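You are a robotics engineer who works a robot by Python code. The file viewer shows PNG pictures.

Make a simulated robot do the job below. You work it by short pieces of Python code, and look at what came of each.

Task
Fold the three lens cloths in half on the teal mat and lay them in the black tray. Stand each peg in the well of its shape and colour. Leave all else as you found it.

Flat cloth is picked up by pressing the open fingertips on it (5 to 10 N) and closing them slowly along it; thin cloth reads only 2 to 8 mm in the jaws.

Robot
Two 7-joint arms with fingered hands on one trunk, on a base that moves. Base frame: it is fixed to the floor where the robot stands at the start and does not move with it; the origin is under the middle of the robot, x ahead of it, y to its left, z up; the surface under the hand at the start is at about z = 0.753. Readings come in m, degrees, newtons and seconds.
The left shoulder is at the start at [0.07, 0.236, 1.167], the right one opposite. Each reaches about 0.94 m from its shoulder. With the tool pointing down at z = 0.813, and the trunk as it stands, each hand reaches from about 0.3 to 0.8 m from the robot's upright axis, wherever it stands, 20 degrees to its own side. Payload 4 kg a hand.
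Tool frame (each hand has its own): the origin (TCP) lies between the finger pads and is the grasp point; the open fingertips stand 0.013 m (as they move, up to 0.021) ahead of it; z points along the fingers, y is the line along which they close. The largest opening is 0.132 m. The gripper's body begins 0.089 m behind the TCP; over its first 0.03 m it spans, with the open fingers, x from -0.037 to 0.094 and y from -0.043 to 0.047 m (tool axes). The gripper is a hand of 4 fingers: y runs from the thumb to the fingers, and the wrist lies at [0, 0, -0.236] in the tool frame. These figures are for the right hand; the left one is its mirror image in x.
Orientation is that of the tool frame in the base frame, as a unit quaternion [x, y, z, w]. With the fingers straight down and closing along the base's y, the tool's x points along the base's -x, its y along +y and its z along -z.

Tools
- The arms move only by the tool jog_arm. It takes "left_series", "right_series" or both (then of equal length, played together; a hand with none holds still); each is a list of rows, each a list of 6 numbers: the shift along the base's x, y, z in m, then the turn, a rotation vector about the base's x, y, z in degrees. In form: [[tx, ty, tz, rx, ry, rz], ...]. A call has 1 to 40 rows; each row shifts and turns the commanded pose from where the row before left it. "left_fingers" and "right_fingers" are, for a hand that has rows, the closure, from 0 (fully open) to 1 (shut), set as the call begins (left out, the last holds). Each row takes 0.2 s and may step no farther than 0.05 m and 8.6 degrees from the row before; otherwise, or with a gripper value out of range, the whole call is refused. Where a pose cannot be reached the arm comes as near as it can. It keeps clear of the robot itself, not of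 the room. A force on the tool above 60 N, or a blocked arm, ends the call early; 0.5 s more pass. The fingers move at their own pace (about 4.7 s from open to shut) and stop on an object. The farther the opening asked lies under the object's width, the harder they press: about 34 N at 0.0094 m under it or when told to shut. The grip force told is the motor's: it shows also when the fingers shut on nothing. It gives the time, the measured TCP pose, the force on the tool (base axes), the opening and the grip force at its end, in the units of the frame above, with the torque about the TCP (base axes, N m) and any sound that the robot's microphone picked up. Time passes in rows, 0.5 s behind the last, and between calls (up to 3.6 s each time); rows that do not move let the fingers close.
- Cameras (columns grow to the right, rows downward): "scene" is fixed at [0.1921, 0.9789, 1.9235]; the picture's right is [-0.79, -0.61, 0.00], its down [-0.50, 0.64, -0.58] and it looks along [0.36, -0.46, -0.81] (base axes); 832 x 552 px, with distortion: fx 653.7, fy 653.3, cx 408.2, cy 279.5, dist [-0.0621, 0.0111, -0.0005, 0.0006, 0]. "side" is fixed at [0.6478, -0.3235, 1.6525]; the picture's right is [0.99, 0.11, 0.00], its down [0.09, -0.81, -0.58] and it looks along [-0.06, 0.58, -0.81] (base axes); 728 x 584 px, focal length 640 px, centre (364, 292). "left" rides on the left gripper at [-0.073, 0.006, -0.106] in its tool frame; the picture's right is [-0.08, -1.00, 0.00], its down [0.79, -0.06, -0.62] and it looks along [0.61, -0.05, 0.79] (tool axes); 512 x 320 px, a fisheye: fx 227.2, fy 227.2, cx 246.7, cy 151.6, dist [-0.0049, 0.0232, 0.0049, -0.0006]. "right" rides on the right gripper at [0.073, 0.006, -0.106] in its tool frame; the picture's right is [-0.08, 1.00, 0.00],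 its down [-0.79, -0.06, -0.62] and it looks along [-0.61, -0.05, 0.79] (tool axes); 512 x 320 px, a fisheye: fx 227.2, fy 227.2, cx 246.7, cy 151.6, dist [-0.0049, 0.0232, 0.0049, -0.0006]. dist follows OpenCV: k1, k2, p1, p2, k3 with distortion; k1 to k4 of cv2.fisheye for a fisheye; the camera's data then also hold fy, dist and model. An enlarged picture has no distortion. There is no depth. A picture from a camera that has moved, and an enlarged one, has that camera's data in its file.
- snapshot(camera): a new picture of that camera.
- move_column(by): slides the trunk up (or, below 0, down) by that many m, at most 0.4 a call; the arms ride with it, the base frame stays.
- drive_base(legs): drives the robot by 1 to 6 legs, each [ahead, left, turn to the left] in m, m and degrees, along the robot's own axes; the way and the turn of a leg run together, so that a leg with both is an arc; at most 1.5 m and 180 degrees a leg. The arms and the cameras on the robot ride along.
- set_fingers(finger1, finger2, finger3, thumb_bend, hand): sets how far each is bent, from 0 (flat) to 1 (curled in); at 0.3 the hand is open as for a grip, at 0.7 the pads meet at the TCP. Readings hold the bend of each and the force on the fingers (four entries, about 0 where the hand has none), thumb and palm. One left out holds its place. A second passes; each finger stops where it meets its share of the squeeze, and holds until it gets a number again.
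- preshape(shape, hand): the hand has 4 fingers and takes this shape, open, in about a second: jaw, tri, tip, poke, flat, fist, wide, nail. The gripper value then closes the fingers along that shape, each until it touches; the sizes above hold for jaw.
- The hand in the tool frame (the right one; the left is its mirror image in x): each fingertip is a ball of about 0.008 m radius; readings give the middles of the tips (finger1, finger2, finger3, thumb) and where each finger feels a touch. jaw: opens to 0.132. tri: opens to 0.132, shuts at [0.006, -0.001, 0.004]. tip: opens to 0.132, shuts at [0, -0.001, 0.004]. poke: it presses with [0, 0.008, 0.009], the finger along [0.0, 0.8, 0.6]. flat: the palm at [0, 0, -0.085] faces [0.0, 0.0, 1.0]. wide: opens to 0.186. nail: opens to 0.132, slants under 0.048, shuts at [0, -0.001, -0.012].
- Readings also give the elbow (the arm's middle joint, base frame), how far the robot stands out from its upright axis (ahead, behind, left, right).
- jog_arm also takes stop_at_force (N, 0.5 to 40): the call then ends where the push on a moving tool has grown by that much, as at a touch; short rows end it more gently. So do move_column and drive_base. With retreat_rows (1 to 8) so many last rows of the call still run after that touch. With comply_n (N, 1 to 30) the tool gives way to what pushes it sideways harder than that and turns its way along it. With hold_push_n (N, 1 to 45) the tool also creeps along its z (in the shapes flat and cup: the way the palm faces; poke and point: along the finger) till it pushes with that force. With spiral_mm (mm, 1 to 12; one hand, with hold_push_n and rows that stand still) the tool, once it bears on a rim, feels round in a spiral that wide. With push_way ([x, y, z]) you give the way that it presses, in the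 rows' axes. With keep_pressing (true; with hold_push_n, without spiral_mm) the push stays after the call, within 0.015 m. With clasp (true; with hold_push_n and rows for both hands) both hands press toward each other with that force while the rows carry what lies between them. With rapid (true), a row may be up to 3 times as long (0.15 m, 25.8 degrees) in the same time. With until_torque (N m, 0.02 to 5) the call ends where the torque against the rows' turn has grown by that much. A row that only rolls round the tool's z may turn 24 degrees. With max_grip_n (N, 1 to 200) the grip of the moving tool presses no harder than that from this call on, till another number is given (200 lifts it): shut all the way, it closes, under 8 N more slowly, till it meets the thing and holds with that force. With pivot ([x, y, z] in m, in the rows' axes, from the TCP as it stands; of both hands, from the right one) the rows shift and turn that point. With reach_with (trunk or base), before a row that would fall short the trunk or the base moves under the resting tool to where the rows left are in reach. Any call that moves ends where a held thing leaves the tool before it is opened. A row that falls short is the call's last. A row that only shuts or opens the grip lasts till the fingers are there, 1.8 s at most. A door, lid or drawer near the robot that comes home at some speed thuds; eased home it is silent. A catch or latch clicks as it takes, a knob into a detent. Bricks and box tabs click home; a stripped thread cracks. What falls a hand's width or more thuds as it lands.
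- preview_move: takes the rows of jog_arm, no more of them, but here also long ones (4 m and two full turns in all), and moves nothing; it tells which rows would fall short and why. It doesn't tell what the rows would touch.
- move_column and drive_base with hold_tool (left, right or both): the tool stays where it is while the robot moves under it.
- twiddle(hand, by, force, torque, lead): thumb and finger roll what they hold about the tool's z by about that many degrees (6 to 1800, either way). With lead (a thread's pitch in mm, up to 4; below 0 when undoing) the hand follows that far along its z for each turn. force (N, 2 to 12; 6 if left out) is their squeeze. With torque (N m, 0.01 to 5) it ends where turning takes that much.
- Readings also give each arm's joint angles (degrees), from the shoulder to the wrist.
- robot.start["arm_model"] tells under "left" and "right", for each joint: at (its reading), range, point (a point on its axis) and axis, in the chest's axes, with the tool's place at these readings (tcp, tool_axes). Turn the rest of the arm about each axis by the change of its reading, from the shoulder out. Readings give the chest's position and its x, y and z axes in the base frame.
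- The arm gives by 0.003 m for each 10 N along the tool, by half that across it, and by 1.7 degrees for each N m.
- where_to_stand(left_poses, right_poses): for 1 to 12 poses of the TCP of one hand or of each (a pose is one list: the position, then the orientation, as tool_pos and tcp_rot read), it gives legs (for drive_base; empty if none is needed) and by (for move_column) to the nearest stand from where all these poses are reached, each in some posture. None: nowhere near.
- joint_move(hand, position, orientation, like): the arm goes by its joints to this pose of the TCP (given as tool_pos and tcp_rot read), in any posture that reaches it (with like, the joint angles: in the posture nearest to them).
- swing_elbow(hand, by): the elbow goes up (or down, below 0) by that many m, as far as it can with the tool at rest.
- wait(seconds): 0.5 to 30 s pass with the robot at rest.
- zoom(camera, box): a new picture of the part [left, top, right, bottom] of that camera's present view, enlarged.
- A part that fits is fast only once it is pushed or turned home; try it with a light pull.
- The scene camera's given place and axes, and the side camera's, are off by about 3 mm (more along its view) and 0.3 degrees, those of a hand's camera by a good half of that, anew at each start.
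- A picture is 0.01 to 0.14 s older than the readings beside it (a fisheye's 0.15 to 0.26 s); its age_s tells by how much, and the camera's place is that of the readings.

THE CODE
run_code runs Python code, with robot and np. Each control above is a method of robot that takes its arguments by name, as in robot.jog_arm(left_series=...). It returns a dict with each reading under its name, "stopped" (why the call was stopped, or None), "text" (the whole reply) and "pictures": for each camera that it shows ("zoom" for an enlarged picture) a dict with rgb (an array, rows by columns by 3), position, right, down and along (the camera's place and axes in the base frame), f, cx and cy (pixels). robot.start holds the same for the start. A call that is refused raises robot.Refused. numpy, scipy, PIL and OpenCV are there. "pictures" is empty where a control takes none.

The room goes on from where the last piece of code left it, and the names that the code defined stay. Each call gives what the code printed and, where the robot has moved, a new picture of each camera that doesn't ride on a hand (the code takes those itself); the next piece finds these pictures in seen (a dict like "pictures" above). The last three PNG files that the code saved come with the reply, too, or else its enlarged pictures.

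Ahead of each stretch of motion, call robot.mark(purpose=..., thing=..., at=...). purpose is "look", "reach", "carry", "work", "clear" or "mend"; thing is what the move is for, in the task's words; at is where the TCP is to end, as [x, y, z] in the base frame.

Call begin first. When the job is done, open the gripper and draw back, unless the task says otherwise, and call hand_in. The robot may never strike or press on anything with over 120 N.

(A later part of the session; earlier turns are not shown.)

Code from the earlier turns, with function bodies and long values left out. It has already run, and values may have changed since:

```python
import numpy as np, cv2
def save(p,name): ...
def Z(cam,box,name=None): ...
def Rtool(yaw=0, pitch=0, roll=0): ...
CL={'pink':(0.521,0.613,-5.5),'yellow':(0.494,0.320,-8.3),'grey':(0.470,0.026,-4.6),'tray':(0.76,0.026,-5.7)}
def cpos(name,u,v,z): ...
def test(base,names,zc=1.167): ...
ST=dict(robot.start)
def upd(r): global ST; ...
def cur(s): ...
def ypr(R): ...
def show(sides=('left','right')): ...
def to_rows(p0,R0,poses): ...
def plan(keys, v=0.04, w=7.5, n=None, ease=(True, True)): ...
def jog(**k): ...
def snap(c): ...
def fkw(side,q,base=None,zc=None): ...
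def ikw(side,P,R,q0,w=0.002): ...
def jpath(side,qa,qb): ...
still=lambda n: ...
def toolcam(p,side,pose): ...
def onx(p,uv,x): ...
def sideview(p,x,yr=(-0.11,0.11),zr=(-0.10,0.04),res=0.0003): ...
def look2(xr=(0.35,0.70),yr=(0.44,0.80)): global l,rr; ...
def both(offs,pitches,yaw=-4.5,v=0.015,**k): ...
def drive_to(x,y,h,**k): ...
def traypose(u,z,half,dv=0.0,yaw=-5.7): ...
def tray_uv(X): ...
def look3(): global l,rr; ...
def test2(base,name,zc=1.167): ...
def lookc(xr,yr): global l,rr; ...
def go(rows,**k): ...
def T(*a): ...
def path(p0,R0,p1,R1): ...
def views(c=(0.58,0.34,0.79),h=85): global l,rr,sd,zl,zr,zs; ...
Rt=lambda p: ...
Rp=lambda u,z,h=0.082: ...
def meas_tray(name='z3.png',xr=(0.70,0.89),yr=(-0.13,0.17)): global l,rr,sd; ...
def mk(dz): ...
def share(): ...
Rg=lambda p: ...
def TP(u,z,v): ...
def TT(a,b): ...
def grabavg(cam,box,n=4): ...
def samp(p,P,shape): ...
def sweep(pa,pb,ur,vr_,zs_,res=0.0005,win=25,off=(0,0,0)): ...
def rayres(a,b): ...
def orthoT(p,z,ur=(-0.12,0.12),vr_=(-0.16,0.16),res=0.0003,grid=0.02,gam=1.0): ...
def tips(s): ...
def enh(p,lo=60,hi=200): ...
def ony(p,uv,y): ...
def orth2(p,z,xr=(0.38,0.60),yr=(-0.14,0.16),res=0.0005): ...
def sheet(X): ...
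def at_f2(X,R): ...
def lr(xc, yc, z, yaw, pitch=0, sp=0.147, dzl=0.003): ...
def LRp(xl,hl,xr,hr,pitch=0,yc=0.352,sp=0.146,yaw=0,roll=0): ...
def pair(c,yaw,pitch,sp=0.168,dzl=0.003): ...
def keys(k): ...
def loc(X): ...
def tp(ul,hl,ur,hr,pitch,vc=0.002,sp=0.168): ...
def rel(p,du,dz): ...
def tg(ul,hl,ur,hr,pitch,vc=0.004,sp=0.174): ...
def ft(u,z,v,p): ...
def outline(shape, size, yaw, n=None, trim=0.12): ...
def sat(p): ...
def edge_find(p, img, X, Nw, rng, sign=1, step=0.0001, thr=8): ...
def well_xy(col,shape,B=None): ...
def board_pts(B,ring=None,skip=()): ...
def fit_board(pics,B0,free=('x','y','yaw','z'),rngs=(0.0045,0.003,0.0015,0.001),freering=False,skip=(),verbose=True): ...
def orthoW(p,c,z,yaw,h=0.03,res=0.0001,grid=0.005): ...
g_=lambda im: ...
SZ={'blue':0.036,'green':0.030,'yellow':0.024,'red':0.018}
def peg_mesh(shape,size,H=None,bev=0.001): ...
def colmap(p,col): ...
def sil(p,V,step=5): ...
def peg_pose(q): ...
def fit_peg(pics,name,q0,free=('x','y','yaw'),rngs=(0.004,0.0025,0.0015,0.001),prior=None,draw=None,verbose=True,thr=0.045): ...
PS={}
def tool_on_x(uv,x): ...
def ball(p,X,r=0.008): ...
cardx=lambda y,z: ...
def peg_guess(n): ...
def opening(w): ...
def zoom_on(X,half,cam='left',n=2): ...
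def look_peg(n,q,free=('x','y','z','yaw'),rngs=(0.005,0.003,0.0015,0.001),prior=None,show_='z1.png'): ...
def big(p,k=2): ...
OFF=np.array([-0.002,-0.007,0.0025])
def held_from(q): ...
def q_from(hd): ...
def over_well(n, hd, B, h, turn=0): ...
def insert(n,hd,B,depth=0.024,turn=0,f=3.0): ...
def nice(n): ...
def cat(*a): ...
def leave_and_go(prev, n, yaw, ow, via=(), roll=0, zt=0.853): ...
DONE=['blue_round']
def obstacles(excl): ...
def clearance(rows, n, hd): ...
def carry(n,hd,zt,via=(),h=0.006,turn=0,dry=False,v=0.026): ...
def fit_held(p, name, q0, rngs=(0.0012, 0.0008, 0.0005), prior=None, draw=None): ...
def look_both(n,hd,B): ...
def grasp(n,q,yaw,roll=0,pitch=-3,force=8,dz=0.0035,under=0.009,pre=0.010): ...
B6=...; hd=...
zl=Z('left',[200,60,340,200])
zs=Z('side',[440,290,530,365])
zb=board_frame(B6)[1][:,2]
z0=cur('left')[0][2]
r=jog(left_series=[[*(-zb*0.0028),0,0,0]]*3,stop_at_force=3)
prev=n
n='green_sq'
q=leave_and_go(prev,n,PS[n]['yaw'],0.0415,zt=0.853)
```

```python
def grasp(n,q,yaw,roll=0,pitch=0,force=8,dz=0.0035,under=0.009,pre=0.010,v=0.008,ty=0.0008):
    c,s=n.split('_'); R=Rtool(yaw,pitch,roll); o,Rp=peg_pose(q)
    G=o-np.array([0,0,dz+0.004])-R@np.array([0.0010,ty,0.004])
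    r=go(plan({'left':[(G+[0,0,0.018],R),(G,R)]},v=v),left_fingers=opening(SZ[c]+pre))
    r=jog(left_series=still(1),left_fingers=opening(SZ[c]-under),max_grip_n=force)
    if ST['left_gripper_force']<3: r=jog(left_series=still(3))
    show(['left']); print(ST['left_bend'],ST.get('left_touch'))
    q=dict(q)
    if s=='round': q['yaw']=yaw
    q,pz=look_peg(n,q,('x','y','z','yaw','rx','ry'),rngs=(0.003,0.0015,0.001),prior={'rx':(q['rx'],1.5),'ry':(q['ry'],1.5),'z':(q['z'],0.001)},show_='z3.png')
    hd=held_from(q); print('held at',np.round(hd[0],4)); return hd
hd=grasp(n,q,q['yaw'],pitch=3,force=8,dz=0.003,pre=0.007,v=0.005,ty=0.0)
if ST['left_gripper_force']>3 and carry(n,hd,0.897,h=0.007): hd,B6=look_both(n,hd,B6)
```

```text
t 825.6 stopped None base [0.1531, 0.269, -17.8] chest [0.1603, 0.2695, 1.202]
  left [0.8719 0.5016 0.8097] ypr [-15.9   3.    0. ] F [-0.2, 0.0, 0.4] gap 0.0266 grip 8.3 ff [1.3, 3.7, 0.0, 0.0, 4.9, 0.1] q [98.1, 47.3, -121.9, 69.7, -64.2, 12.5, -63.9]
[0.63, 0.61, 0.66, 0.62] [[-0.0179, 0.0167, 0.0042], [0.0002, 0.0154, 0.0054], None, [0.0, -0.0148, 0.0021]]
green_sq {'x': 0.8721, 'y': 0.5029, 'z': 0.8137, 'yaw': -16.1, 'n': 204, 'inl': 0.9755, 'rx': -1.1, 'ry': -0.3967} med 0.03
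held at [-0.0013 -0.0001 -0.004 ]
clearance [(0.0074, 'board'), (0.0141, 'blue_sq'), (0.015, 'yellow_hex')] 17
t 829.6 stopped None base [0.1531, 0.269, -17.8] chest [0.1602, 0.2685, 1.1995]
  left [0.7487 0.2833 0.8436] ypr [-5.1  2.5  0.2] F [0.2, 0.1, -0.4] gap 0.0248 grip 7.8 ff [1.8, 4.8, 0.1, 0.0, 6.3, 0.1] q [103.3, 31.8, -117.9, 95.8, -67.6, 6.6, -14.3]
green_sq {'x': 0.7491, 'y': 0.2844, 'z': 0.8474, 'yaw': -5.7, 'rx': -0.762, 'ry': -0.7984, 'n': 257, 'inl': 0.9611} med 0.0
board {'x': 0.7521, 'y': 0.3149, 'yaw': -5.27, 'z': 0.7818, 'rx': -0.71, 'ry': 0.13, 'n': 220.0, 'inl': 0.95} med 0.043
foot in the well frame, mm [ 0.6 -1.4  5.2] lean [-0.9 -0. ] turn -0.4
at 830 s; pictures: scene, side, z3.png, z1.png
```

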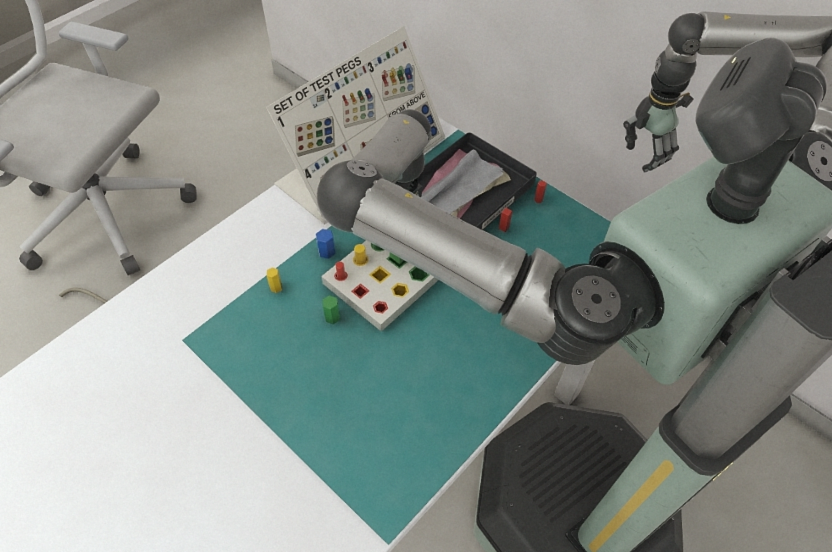

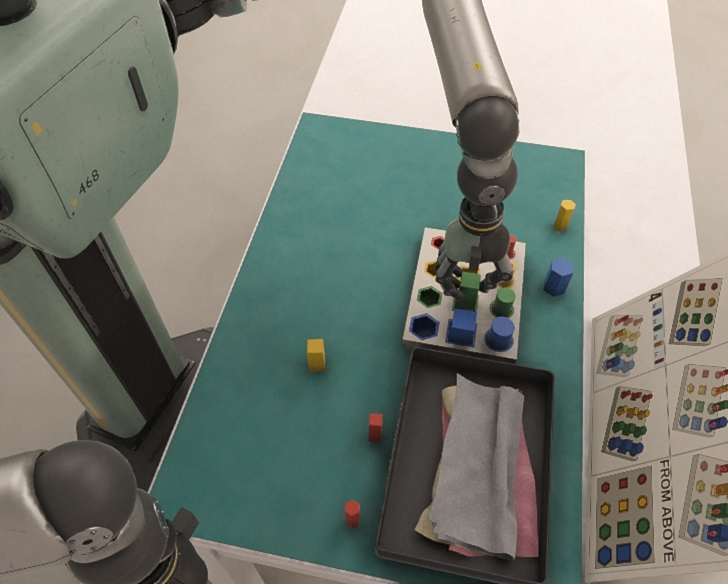

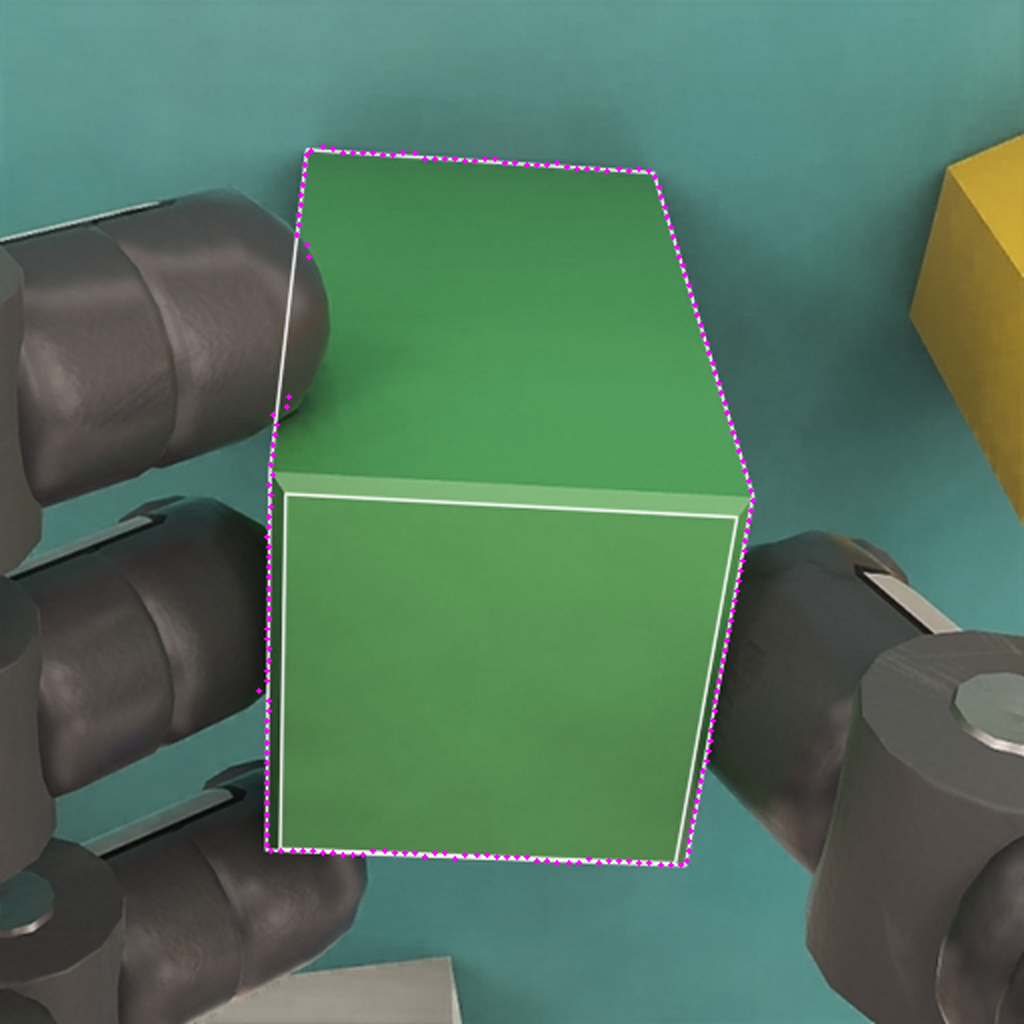

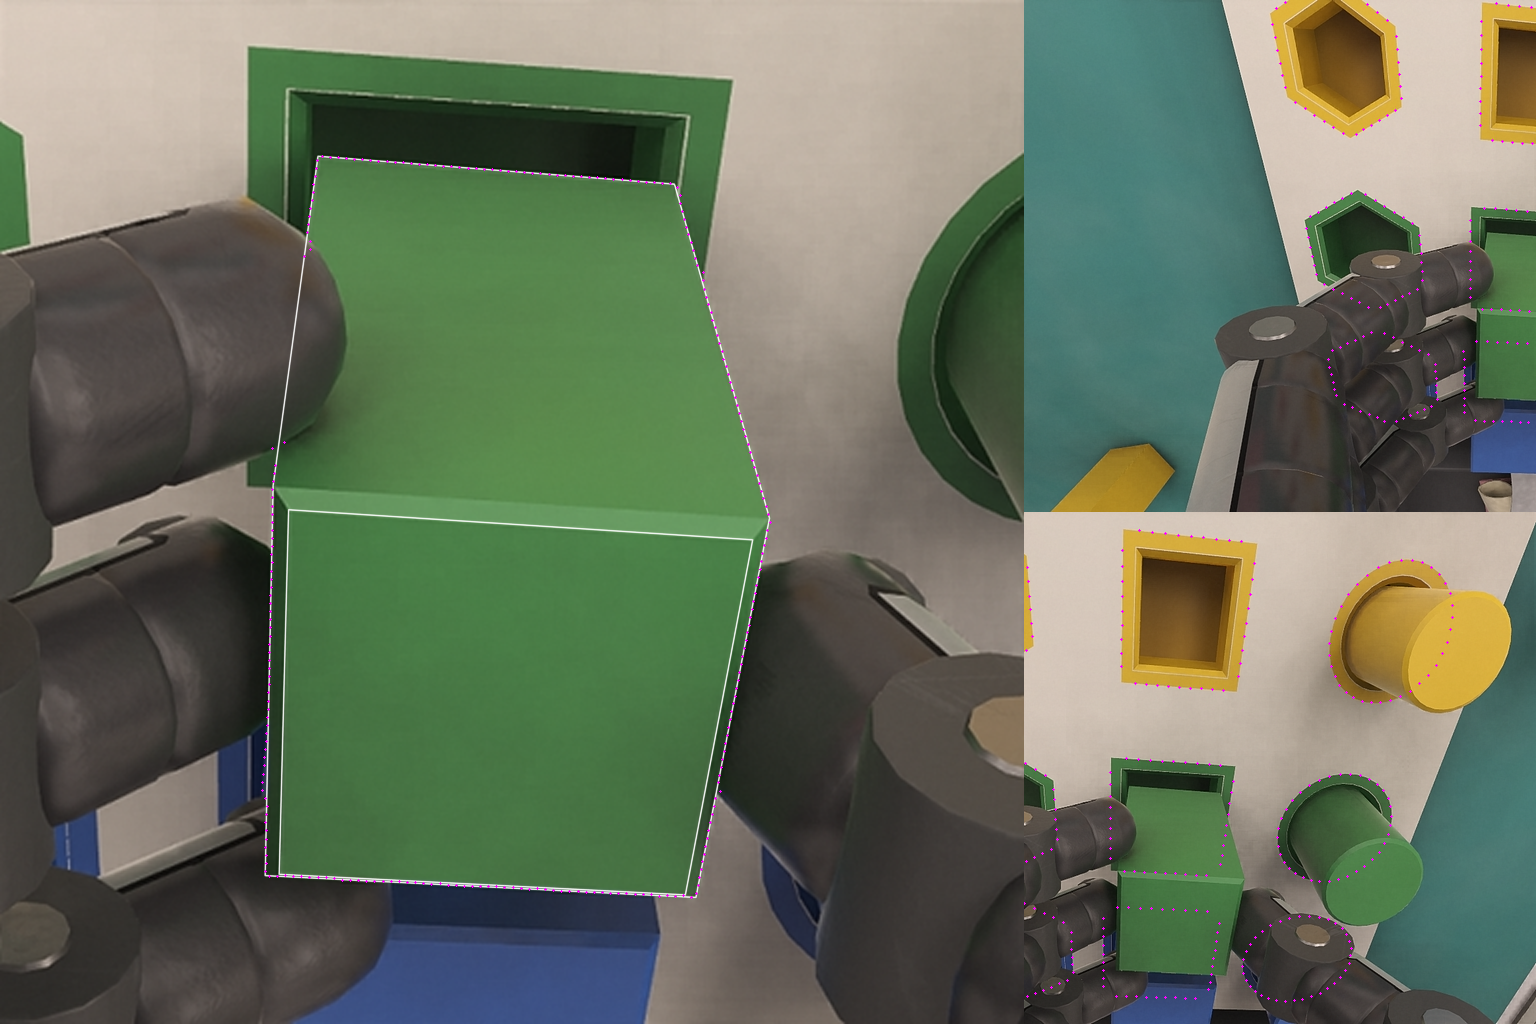

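```python
dep=insert(n,hd,B6,f=3)
if dep>0.017:
    DONE.append(n); prev=n; n='yellow_sq'
    q=leave_and_go(prev,n,PS[n]['yaw'],0.038,zt=0.854)
```

```text
stopped: stopped in row 11 (left hand): the force on the tool changed by as much as was asked; the commanded pose now lies on the row's line, as far along as the tool got | foot mm [ -0.7   0.7 -20. ] dF [-0.3  0.1  0.8] None
t 837.9 stopped None base [0.1531, 0.269, -17.8] chest [0.1597, 0.2677, 1.1988]
  left [0.5162 0.1563 0.8419] ypr [ 8.2 -0.2 -0.2] F [0.2, 0.2, 0.2] gap 0.0486 grip 0.0 ff [0.0, 0.1, 0.0, 0.0, 0.0, 0.0] q [100.0, 10.0, -108.4, 117.3, -70.6, 1.2, 41.8]
yellow_sq {'x': 0.5189, 'y': 0.1594, 'z': 0.814, 'yaw': 8.2, 'n': 194, 'inl': 1.0, 'rx': -0.6258, 'ry': 0.3501} med 0.01
at 838 s; pictures: scene, side, z1.png
```

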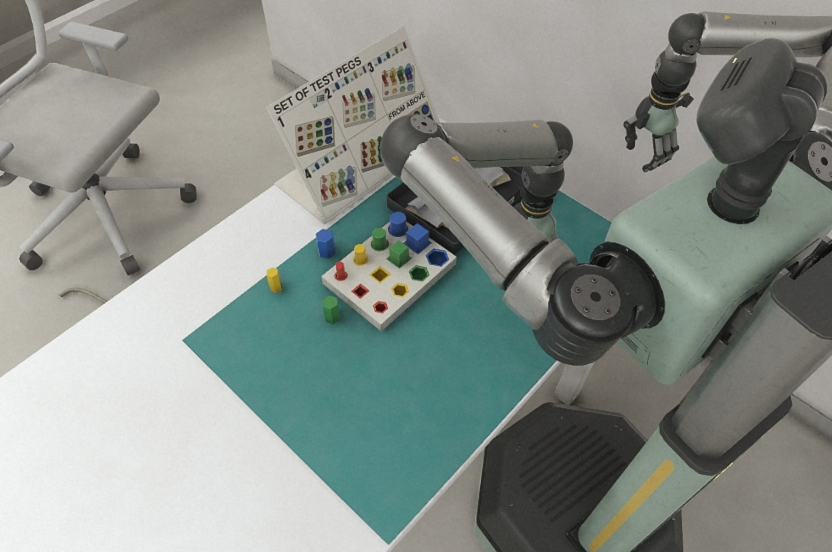

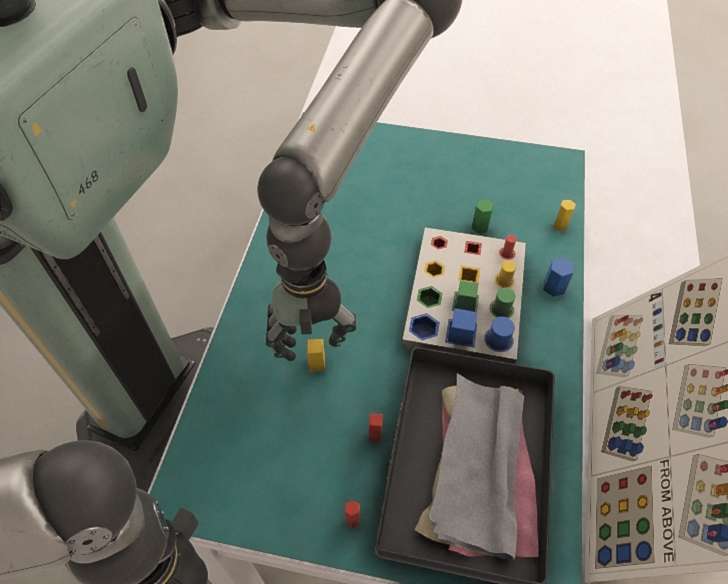

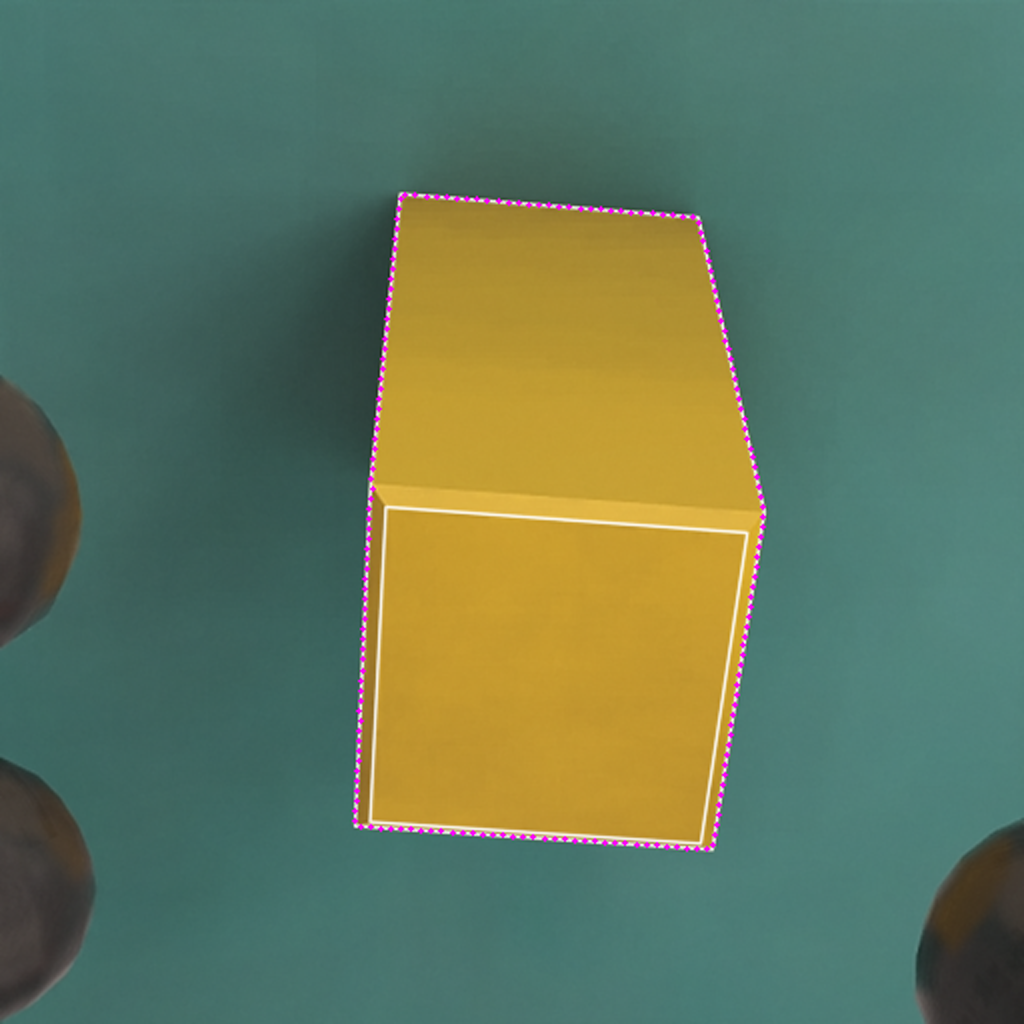

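```python
print(n,q,DONE,B6)
print(cur('left'))
```

```text
yellow_sq {'x': 0.5188695479943675, 'y': 0.15941990550335963, 'z': 0.8139931011623364, 'yaw': 8.203504356474438, 'n': 194, 'inl': 1.0, 'rx': -0.6258035589717611, 'ry': 0.3501244581673534} ['blue_round', 'green_round', 'yellow_round', 'red_round', 'blue_sq', 'green_sq'] {'x': 0.7521354528680436, 'y': 0.3149119947495834, 'yaw': -5.273790951332221, 'z': 0.7817875844664632, 'pu': 0.06, 'pv': 0.06, 'rx': -0.7089390512589783, 'ry': 0.12818754024413048, 'n': 220, 'inl': 0.9454545454545454}
(array([0.5162, 0.1563, 0.8419]), array([[ 0.1424, -0.9898, -0.0026],
       [-0.9898, -0.1424, -0.003 ],
       [ 0.0026,  0.003 , -1.    ]]))
at 838 s; pictures: none, as the robot has not moved
```

```python
from PIL import Image
a=robot.snapshot(camera='side')['pictures']['side']['rgb']
b=robot.snapshot(camera='scene')['pictures']['scene']['rgb']
Image.fromarray(a).save('a.png'); Image.fromarray(b).save('b.png')
print({k:{kk:round(vv,4) for kk,vv in v.items() if isinstance(vv,float)} for k,v in PS.items()})
print(OFF)
for c in ['blue','green','yellow','red']:
    for s in ['round','sq','hex']:
        print(c,s,np.round(well_pos(c,s,B6),4))
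```

```text
{'blue_round': {'x': 0.8893, 'y': 0.2389, 'z': 0.8097, 'inl': 0.949}, 'green_round': {'x': 0.8927, 'y': 0.2972, 'z': 0.8097, 'inl': 0.8353}, 'blue_hex': {'x': 0.9042, 'y': 0.3608, 'z': 0.8097, 'yaw': -7.6868, 'inl': 0.9556}, 'blue_sq': {'x': 0.9044, 'y': 0.4343, 'z': 0.8097, 'yaw': 5.2541, 'inl': 0.9754}, 'yellow_hex': {'x': 0.924, 'y': 0.5039, 'z': 0.8097, 'yaw': -17.8079, 'inl': 0.9867}, 'green_sq': {'x': 0.8701, 'y': 0.509, 'z': 0.8097, 'yaw': -16.167, 'inl': 0.9675}, 'green_hex': {'x': 0.7759, 'y': 0.4859, 'z': 0.8097, 'yaw': -14.278, 'inl': 0.9}, 'red_round': {'x': 0.623, 'y': 0.1342, 'z': 0.8097, 'inl': 1.0}, 'red_sq': {'x': 0.6224, 'y': 0.0543, 'z': 0.8097, 'yaw': 0.2427, 'inl': 0.8842}, 'red_hex': {'x': 0.6042, 'y': -0.0725, 'z': 0.8097, 'yaw': 1.1879, 'inl': 0.9167}, 'yellow_sq': {'x': 0.5183, 'y': 0.164, 'z': 0.8097, 'yaw': 8.1054, 'inl': 0.9292}, 'yellow_round': {'x': 0.4531, 'y': 0.175, 'z': 0.8097, 'inl': 1.0}}
[-0.002  -0.007   0.0025]
blue round [0.8036 0.2198 0.7828]
blue sq [0.7439 0.2253 0.7829]
blue hex [0.6841 0.2308 0.783 ]
green round [0.8091 0.2795 0.7821]
green sq [0.7494 0.285  0.7822]
green hex [0.6896 0.2906 0.7822]
yellow round [0.8146 0.3393 0.7813]
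yellow sq [0.7549 0.3448 0.7814]
yellow hex [0.6951 0.3503 0.7815]
red round [0.8202 0.399  0.7806]
red sq [0.7604 0.4045 0.7807]
red hex [0.7007 0.41   0.7807]
at 838 s; pictures: a.png, b.png
```

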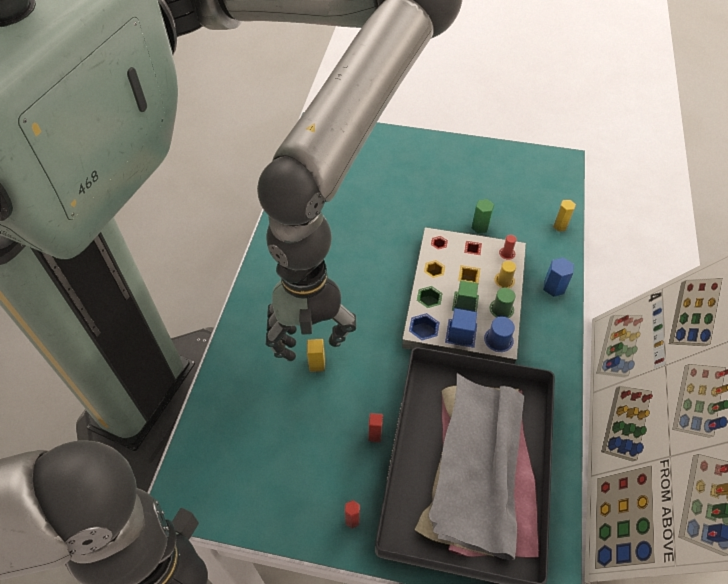

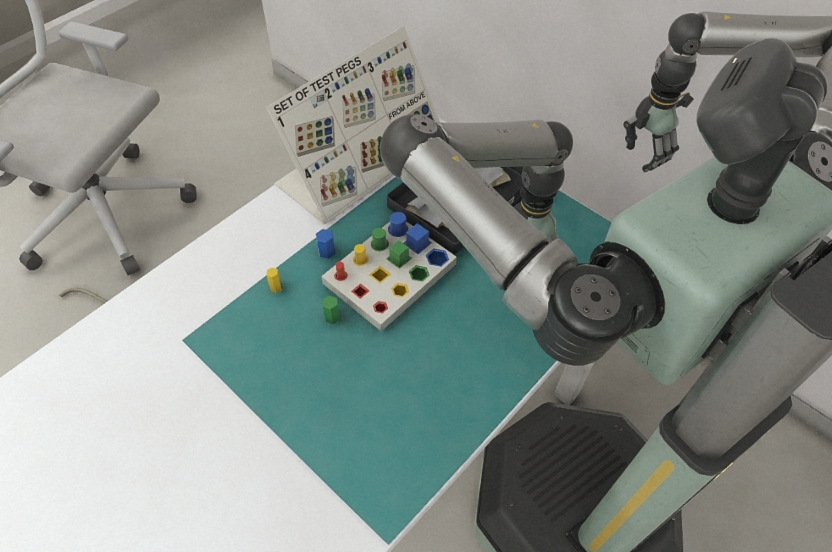

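```python
hd=grasp(n,q,q['yaw'],pitch=0,force=8,dz=0.003,under=0.009,ty=0.001)
if ST['left_gripper_force']>3 and carry(n,hd,0.860,via=[(0.665,0.305)],h=0.007): hd,B6=look_both(n,hd,B6)
```

```text
t 841.6 stopped None base [0.1531, 0.269, -17.8] chest [0.1596, 0.2678, 1.1996]
  left [0.5198 0.1609 0.8113] ypr [8.2 0.1 0.2] F [0.1, 0.1, 0.2] gap 0.0206 grip 8.0 ff [0.0, 4.1, 0.1, 0.0, 4.0, 0.0] q [97.3, 9.5, -111.9, 115.5, -68.5, -2.3, 40.0]
[0.67, 0.63, 0.67, 0.64] [None, [0.0001, 0.0136, 0.0054], None, [-0.0004, -0.01, 0.0031]]
yellow_sq {'x': 0.519, 'y': 0.1605, 'z': 0.8149, 'yaw': 8.0, 'n': 181, 'inl': 0.9834, 'rx': -1.1, 'ry': -1.1} med 0.01
held at [ 0.0002  0.0009 -0.0037]
clearance [(0.0066, 'board'), (0.0149, 'green_sq'), (0.0309, 'yellow_round')] 16
t 845.2 stopped None base [0.1531, 0.269, -17.8] chest [0.1605, 0.2688, 1.1996]
  left [0.7569 0.3465 0.8444] ypr [-5.1 -1.   0.6] F [0.1, 0.1, -0.2] gap 0.0206 grip 7.9 ff [0.0, 4.3, 0.0, 0.1, 4.3, 0.0] q [105.7, 38.3, -121.8, 95.6, -67.8, 10.7, -21.7]
yellow_sq {'x': 0.7561, 'y': 0.3463, 'z': 0.8479, 'yaw': -5.2, 'rx': -0.8439, 'ry': 0.5649, 'n': 227, 'inl': 0.9868} med 0.0
board {'x': 0.7534, 'y': 0.3151, 'yaw': -5.44, 'z': 0.7811, 'rx': -0.61, 'ry': 0.06, 'n': 246.0, 'inl': 0.96} med 0.049
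foot in the well frame, mm [-0.8  0.3  7.1] lean [0.5 0.3] turn 0.2
at 845 s; pictures: scene, side, z3.png, z1.png
```

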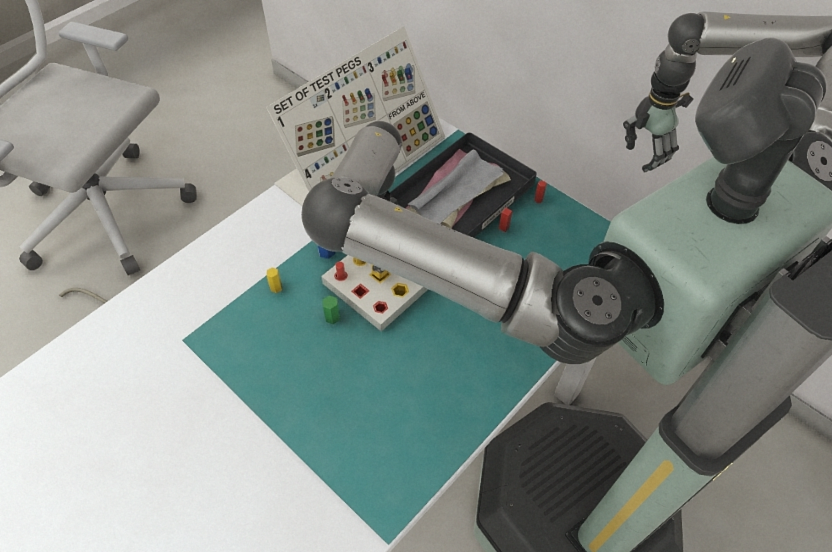

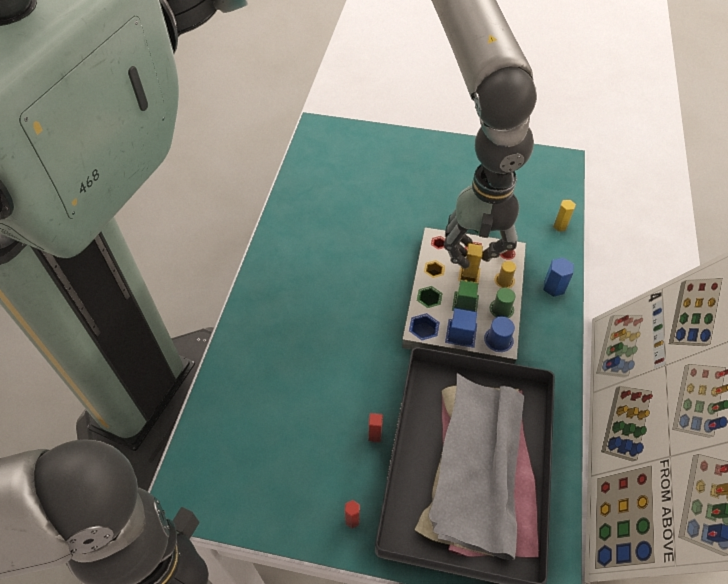

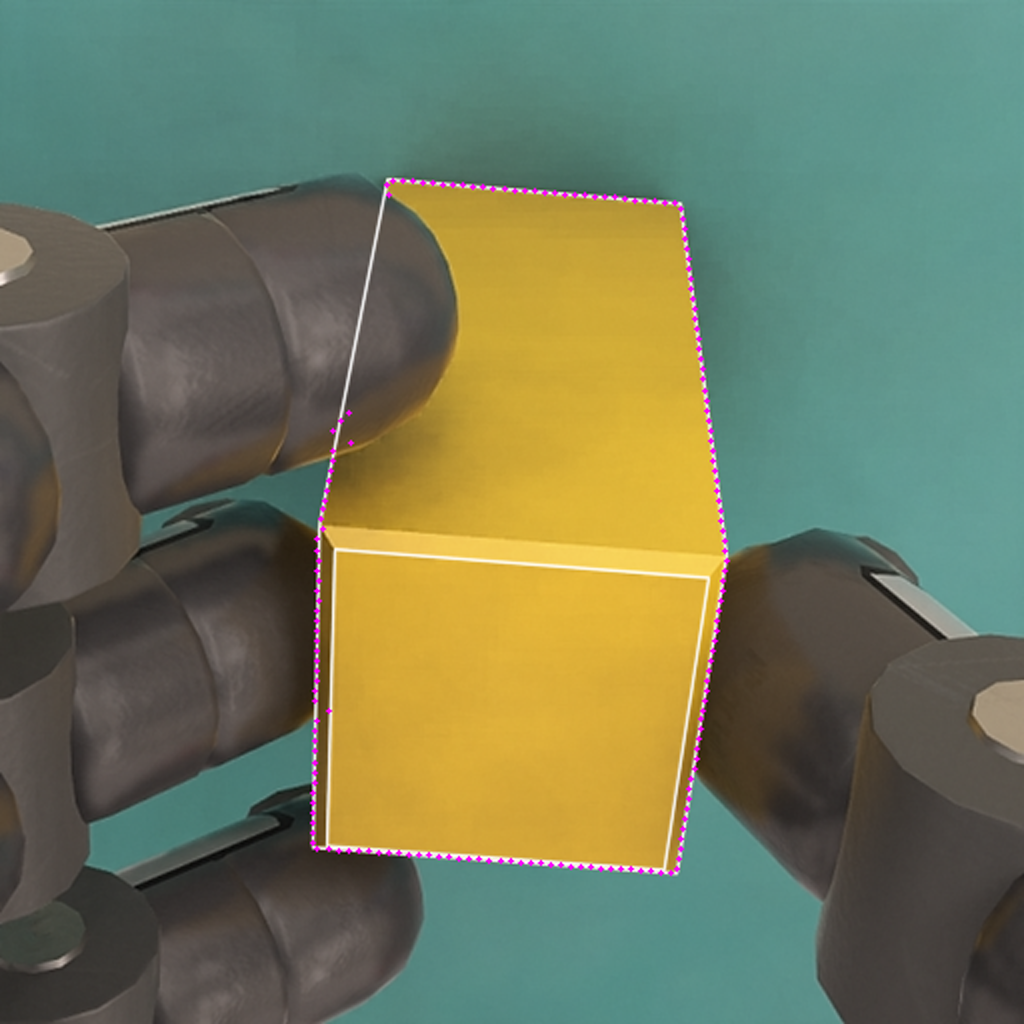

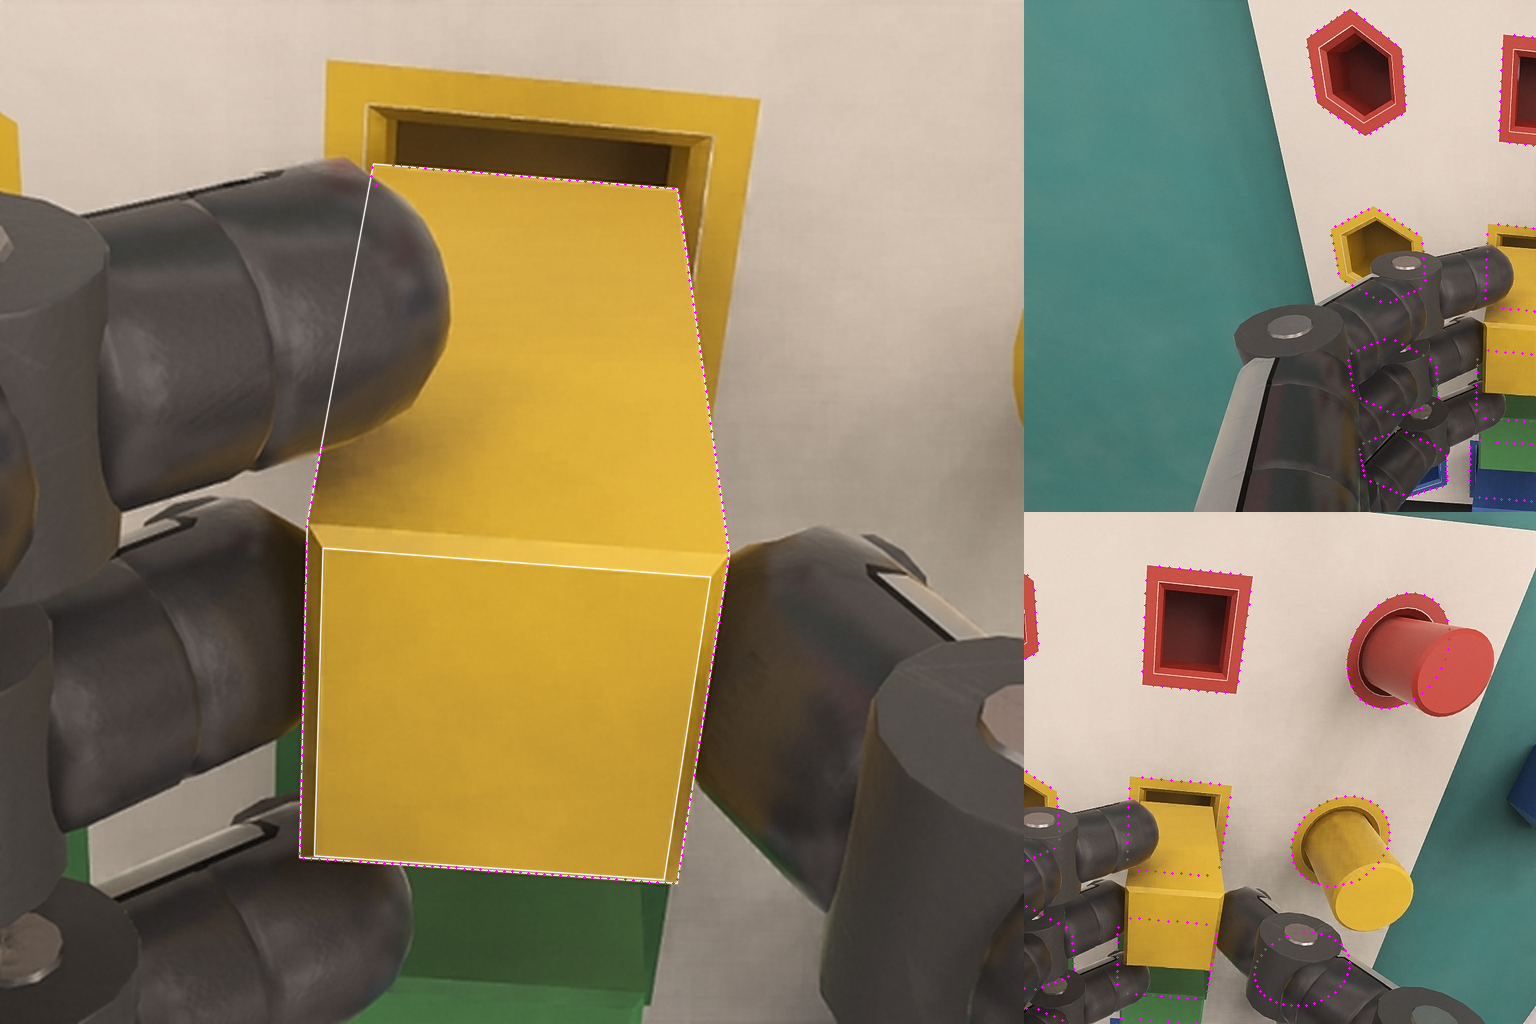

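```python
for m in ['red_sq','red_hex']:
    g=peg_guess(m); print(m,tray_uv(np.array([g['x'],g['y']-OFF[1],0.8])))
dep=insert(n,hd,B6,f=2.5)
if dep>0.017:
    DONE.append(n); prev=n; n='red_sq'; q=leave_and_go(prev,n,PS[n]['yaw'],0.034,zt=0.854)
```

```text
red_sq [-0.1418  0.0143]
red_hex [-0.1473 -0.1137]
stopped: stopped in row 11 (left hand): the force on the tool changed by as much as was asked; the commanded pose now lies on the row's line, as far along as the tool got | foot mm [ -0.6  -0.1 -18.7] dF [-0.4  0.1  0.5] None
t 854.0 stopped None base [0.1531, 0.269, -17.8] chest [0.1597, 0.2673, 1.1995]
  left [0.6204 0.0468 0.8423] ypr [ 0.5  0.3 -0.2] F [0.0, 0.4, 0.2] gap 0.0423 grip 0.1 ff [0.1, 0.1, 0.0, 0.1, 0.0, 0.0] q [97.9, -3.0, -109.3, 80.3, -71.6, 10.6, 11.9]
red_sq {'x': 0.6209, 'y': 0.0493, 'z': 0.8143, 'yaw': 0.2944, 'n': 175, 'inl': 1.0, 'rx': -0.6314, 'ry': 0.4429} med 0.01
at 854 s; pictures: scene, side, z1.png
```

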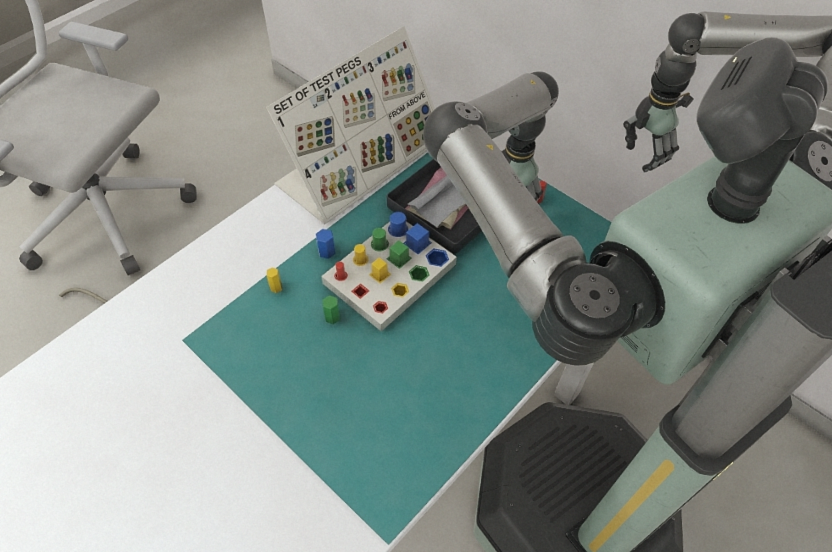

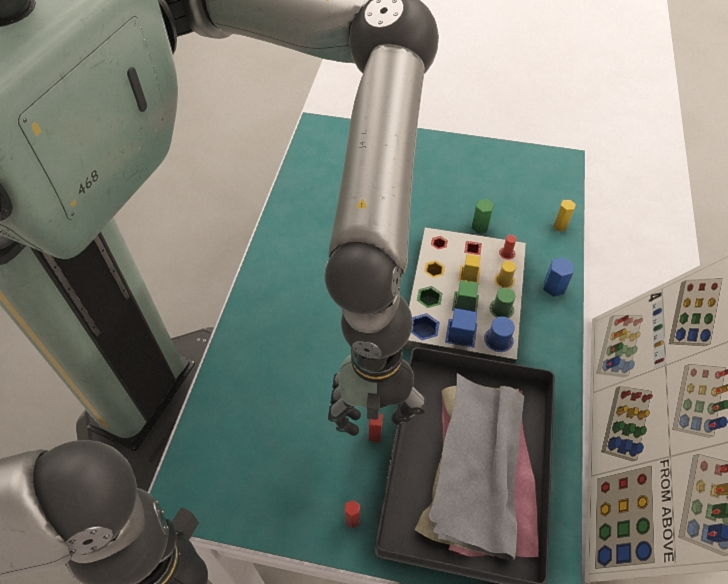

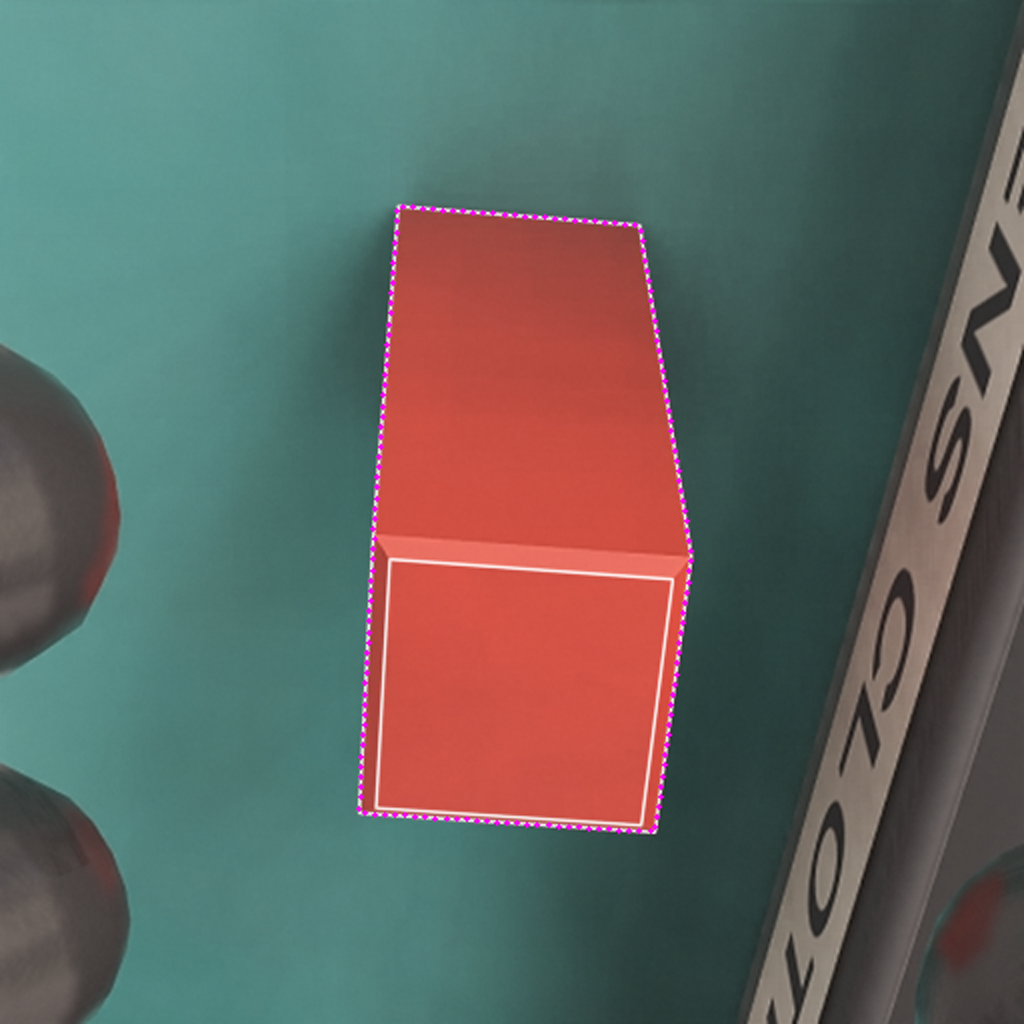

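```python
print(tips('left'))
z=robot.zoom(camera='left',box=[200,60,400,260])['pictures']['zoom']
Image.fromarray(z['rgb']).save('a.png'); print({k:v for k,v in z.items() if k!='rgb'})
z2=robot.zoom(camera='side',box=[330,370,450,490])['pictures']['zoom']
Image.fromarray(z2['rgb']).save('b.png')
```

```text
[[0.5915 0.0703 0.837 ]
 [0.5912 0.047  0.8363]
 [0.5919 0.0234 0.8377]
 [0.6511 0.0469 0.8395]]
{'position': array([0.614 , 0.1204, 0.9482]), 'right': array([0.9962, 0.0862, 0.0032]), 'down': array([ 0.0657, -0.7827,  0.619 ]), 'along': array([ 0.0558, -0.6165, -0.7854]), 'f': 454.7, 'cx': 108.6, 'cy': 230.8, 'age_s': 0.185}
at 854 s; pictures: a.png, b.png
```

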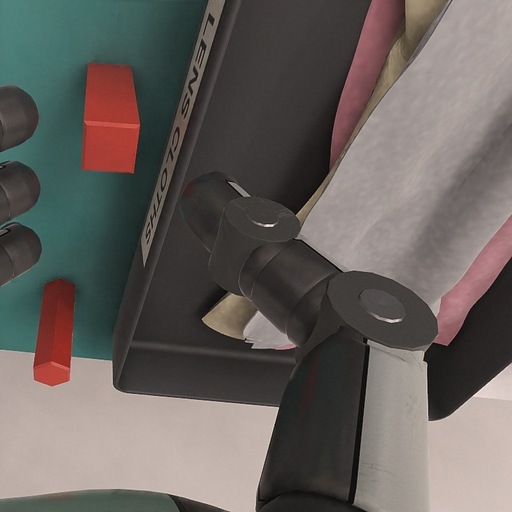

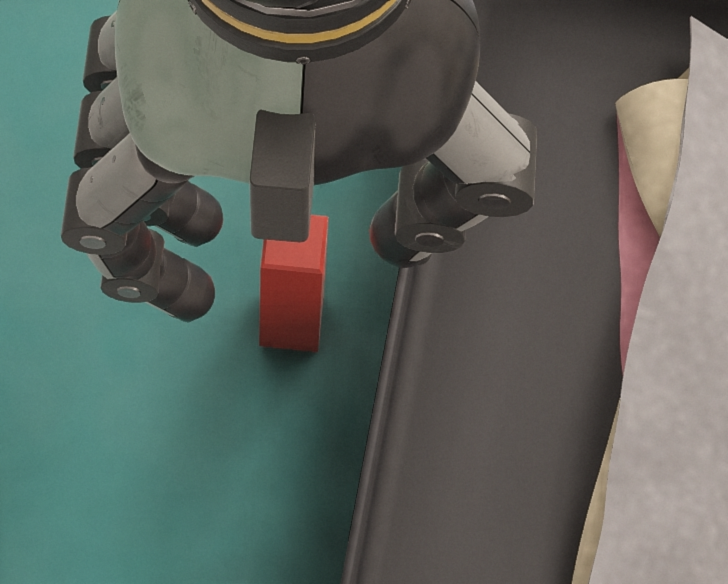

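```python
def ray_(p,u,v):
    d=p['along']+p['right']*(u-p['cx'])/p['f']+p['down']*(v-p['cy'])/p['f']; return np.array(p['position']),d/np.linalg.norm(d)
def onz(p,u,v,zz):
    o,d=ray_(p,u,v); return o+d*(zz-o[2])/d[2]
for zz in (0.79,0.80,0.805):
    print(zz,[np.round(onz(z,*uv,zz),4) for uv in [(226,0),(185,140),(147,265),(114,385)]],[np.round(onz(z2,*uv,zz)+OFF*[1,1,0],4) for uv in [(399,270),(375,400),(343,580)]])
print(CL['tray'])
```

```text
0.79 [array([0.6543, 0.092 , 0.79  ]), array([0.6506, 0.0428, 0.79  ]), array([ 0.645 , -0.0227,  0.79  ]), array([ 0.6387, -0.1218,  0.79  ])] [array([0.6516, 0.05  , 0.79  ]), array([0.648 , 0.0093, 0.79  ]), array([ 0.6435, -0.0438,  0.79  ])]
0.8 [array([0.6517, 0.0938, 0.8   ]), array([0.6483, 0.0477, 0.8   ]), array([ 0.6431, -0.0137,  0.8   ]), array([ 0.6372, -0.1065,  0.8   ])] [array([0.6516, 0.0456, 0.8   ]), array([0.6479, 0.0054, 0.8   ]), array([ 0.6436, -0.0471,  0.8   ])]
0.805 [array([0.6504, 0.0947, 0.805 ]), array([0.6471, 0.0501, 0.805 ]), array([ 0.6421, -0.0091,  0.805 ]), array([ 0.6364, -0.0988,  0.805 ])] [array([0.6515, 0.0434, 0.805 ]), array([0.6479, 0.0034, 0.805 ]), array([ 0.6436, -0.0488,  0.805 ])]
(0.76, 0.026, -5.7)
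at 854 s; pictures: none, as the robot has not moved
```

```python
hd=grasp(n,q,q['yaw'],pitch=0,force=7,dz=0.002,under=0.008,pre=0.007,ty=0.0006,v=0.007)
print(ST['left_force'])
carry(n,hd,0.868,via=[(0.625,0.205),(0.675,0.335)],h=0.007,dry=True)
```

```text
t 856.9 stopped None base [0.1531, 0.269, -17.8] chest [0.1598, 0.2673, 1.1995]
  left [0.6221 0.0503 0.8123] ypr [ 0.   0.1 -0.1] F [0.1, 0.2, 0.1] gap 0.0164 grip 7.1 ff [0.0, 3.1, 0.0, 0.1, 3.2, 0.1] q [95.1, -3.2, -111.2, 78.9, -69.6, 8.7, 10.5]
[0.67, 0.65, 0.67, 0.65] [None, [-0.0003, 0.0093, 0.0056], None, [0.0001, -0.0075, 0.0028]]
red_sq {'x': 0.622, 'y': 0.0498, 'z': 0.8146, 'yaw': 0.2136, 'n': 171, 'inl': 0.9415, 'rx': -0.9668, 'ry': -0.0179} med 0.02
held at [ 0.0005  0.0001 -0.0023]
[0.1, 0.2, 0.1]
clearance [(0.006, 'board'), (0.0146, 'yellow_sq'), (0.0156, 'tray')] 20
not moved
at 857 s; pictures: scene, side, z3.png
```

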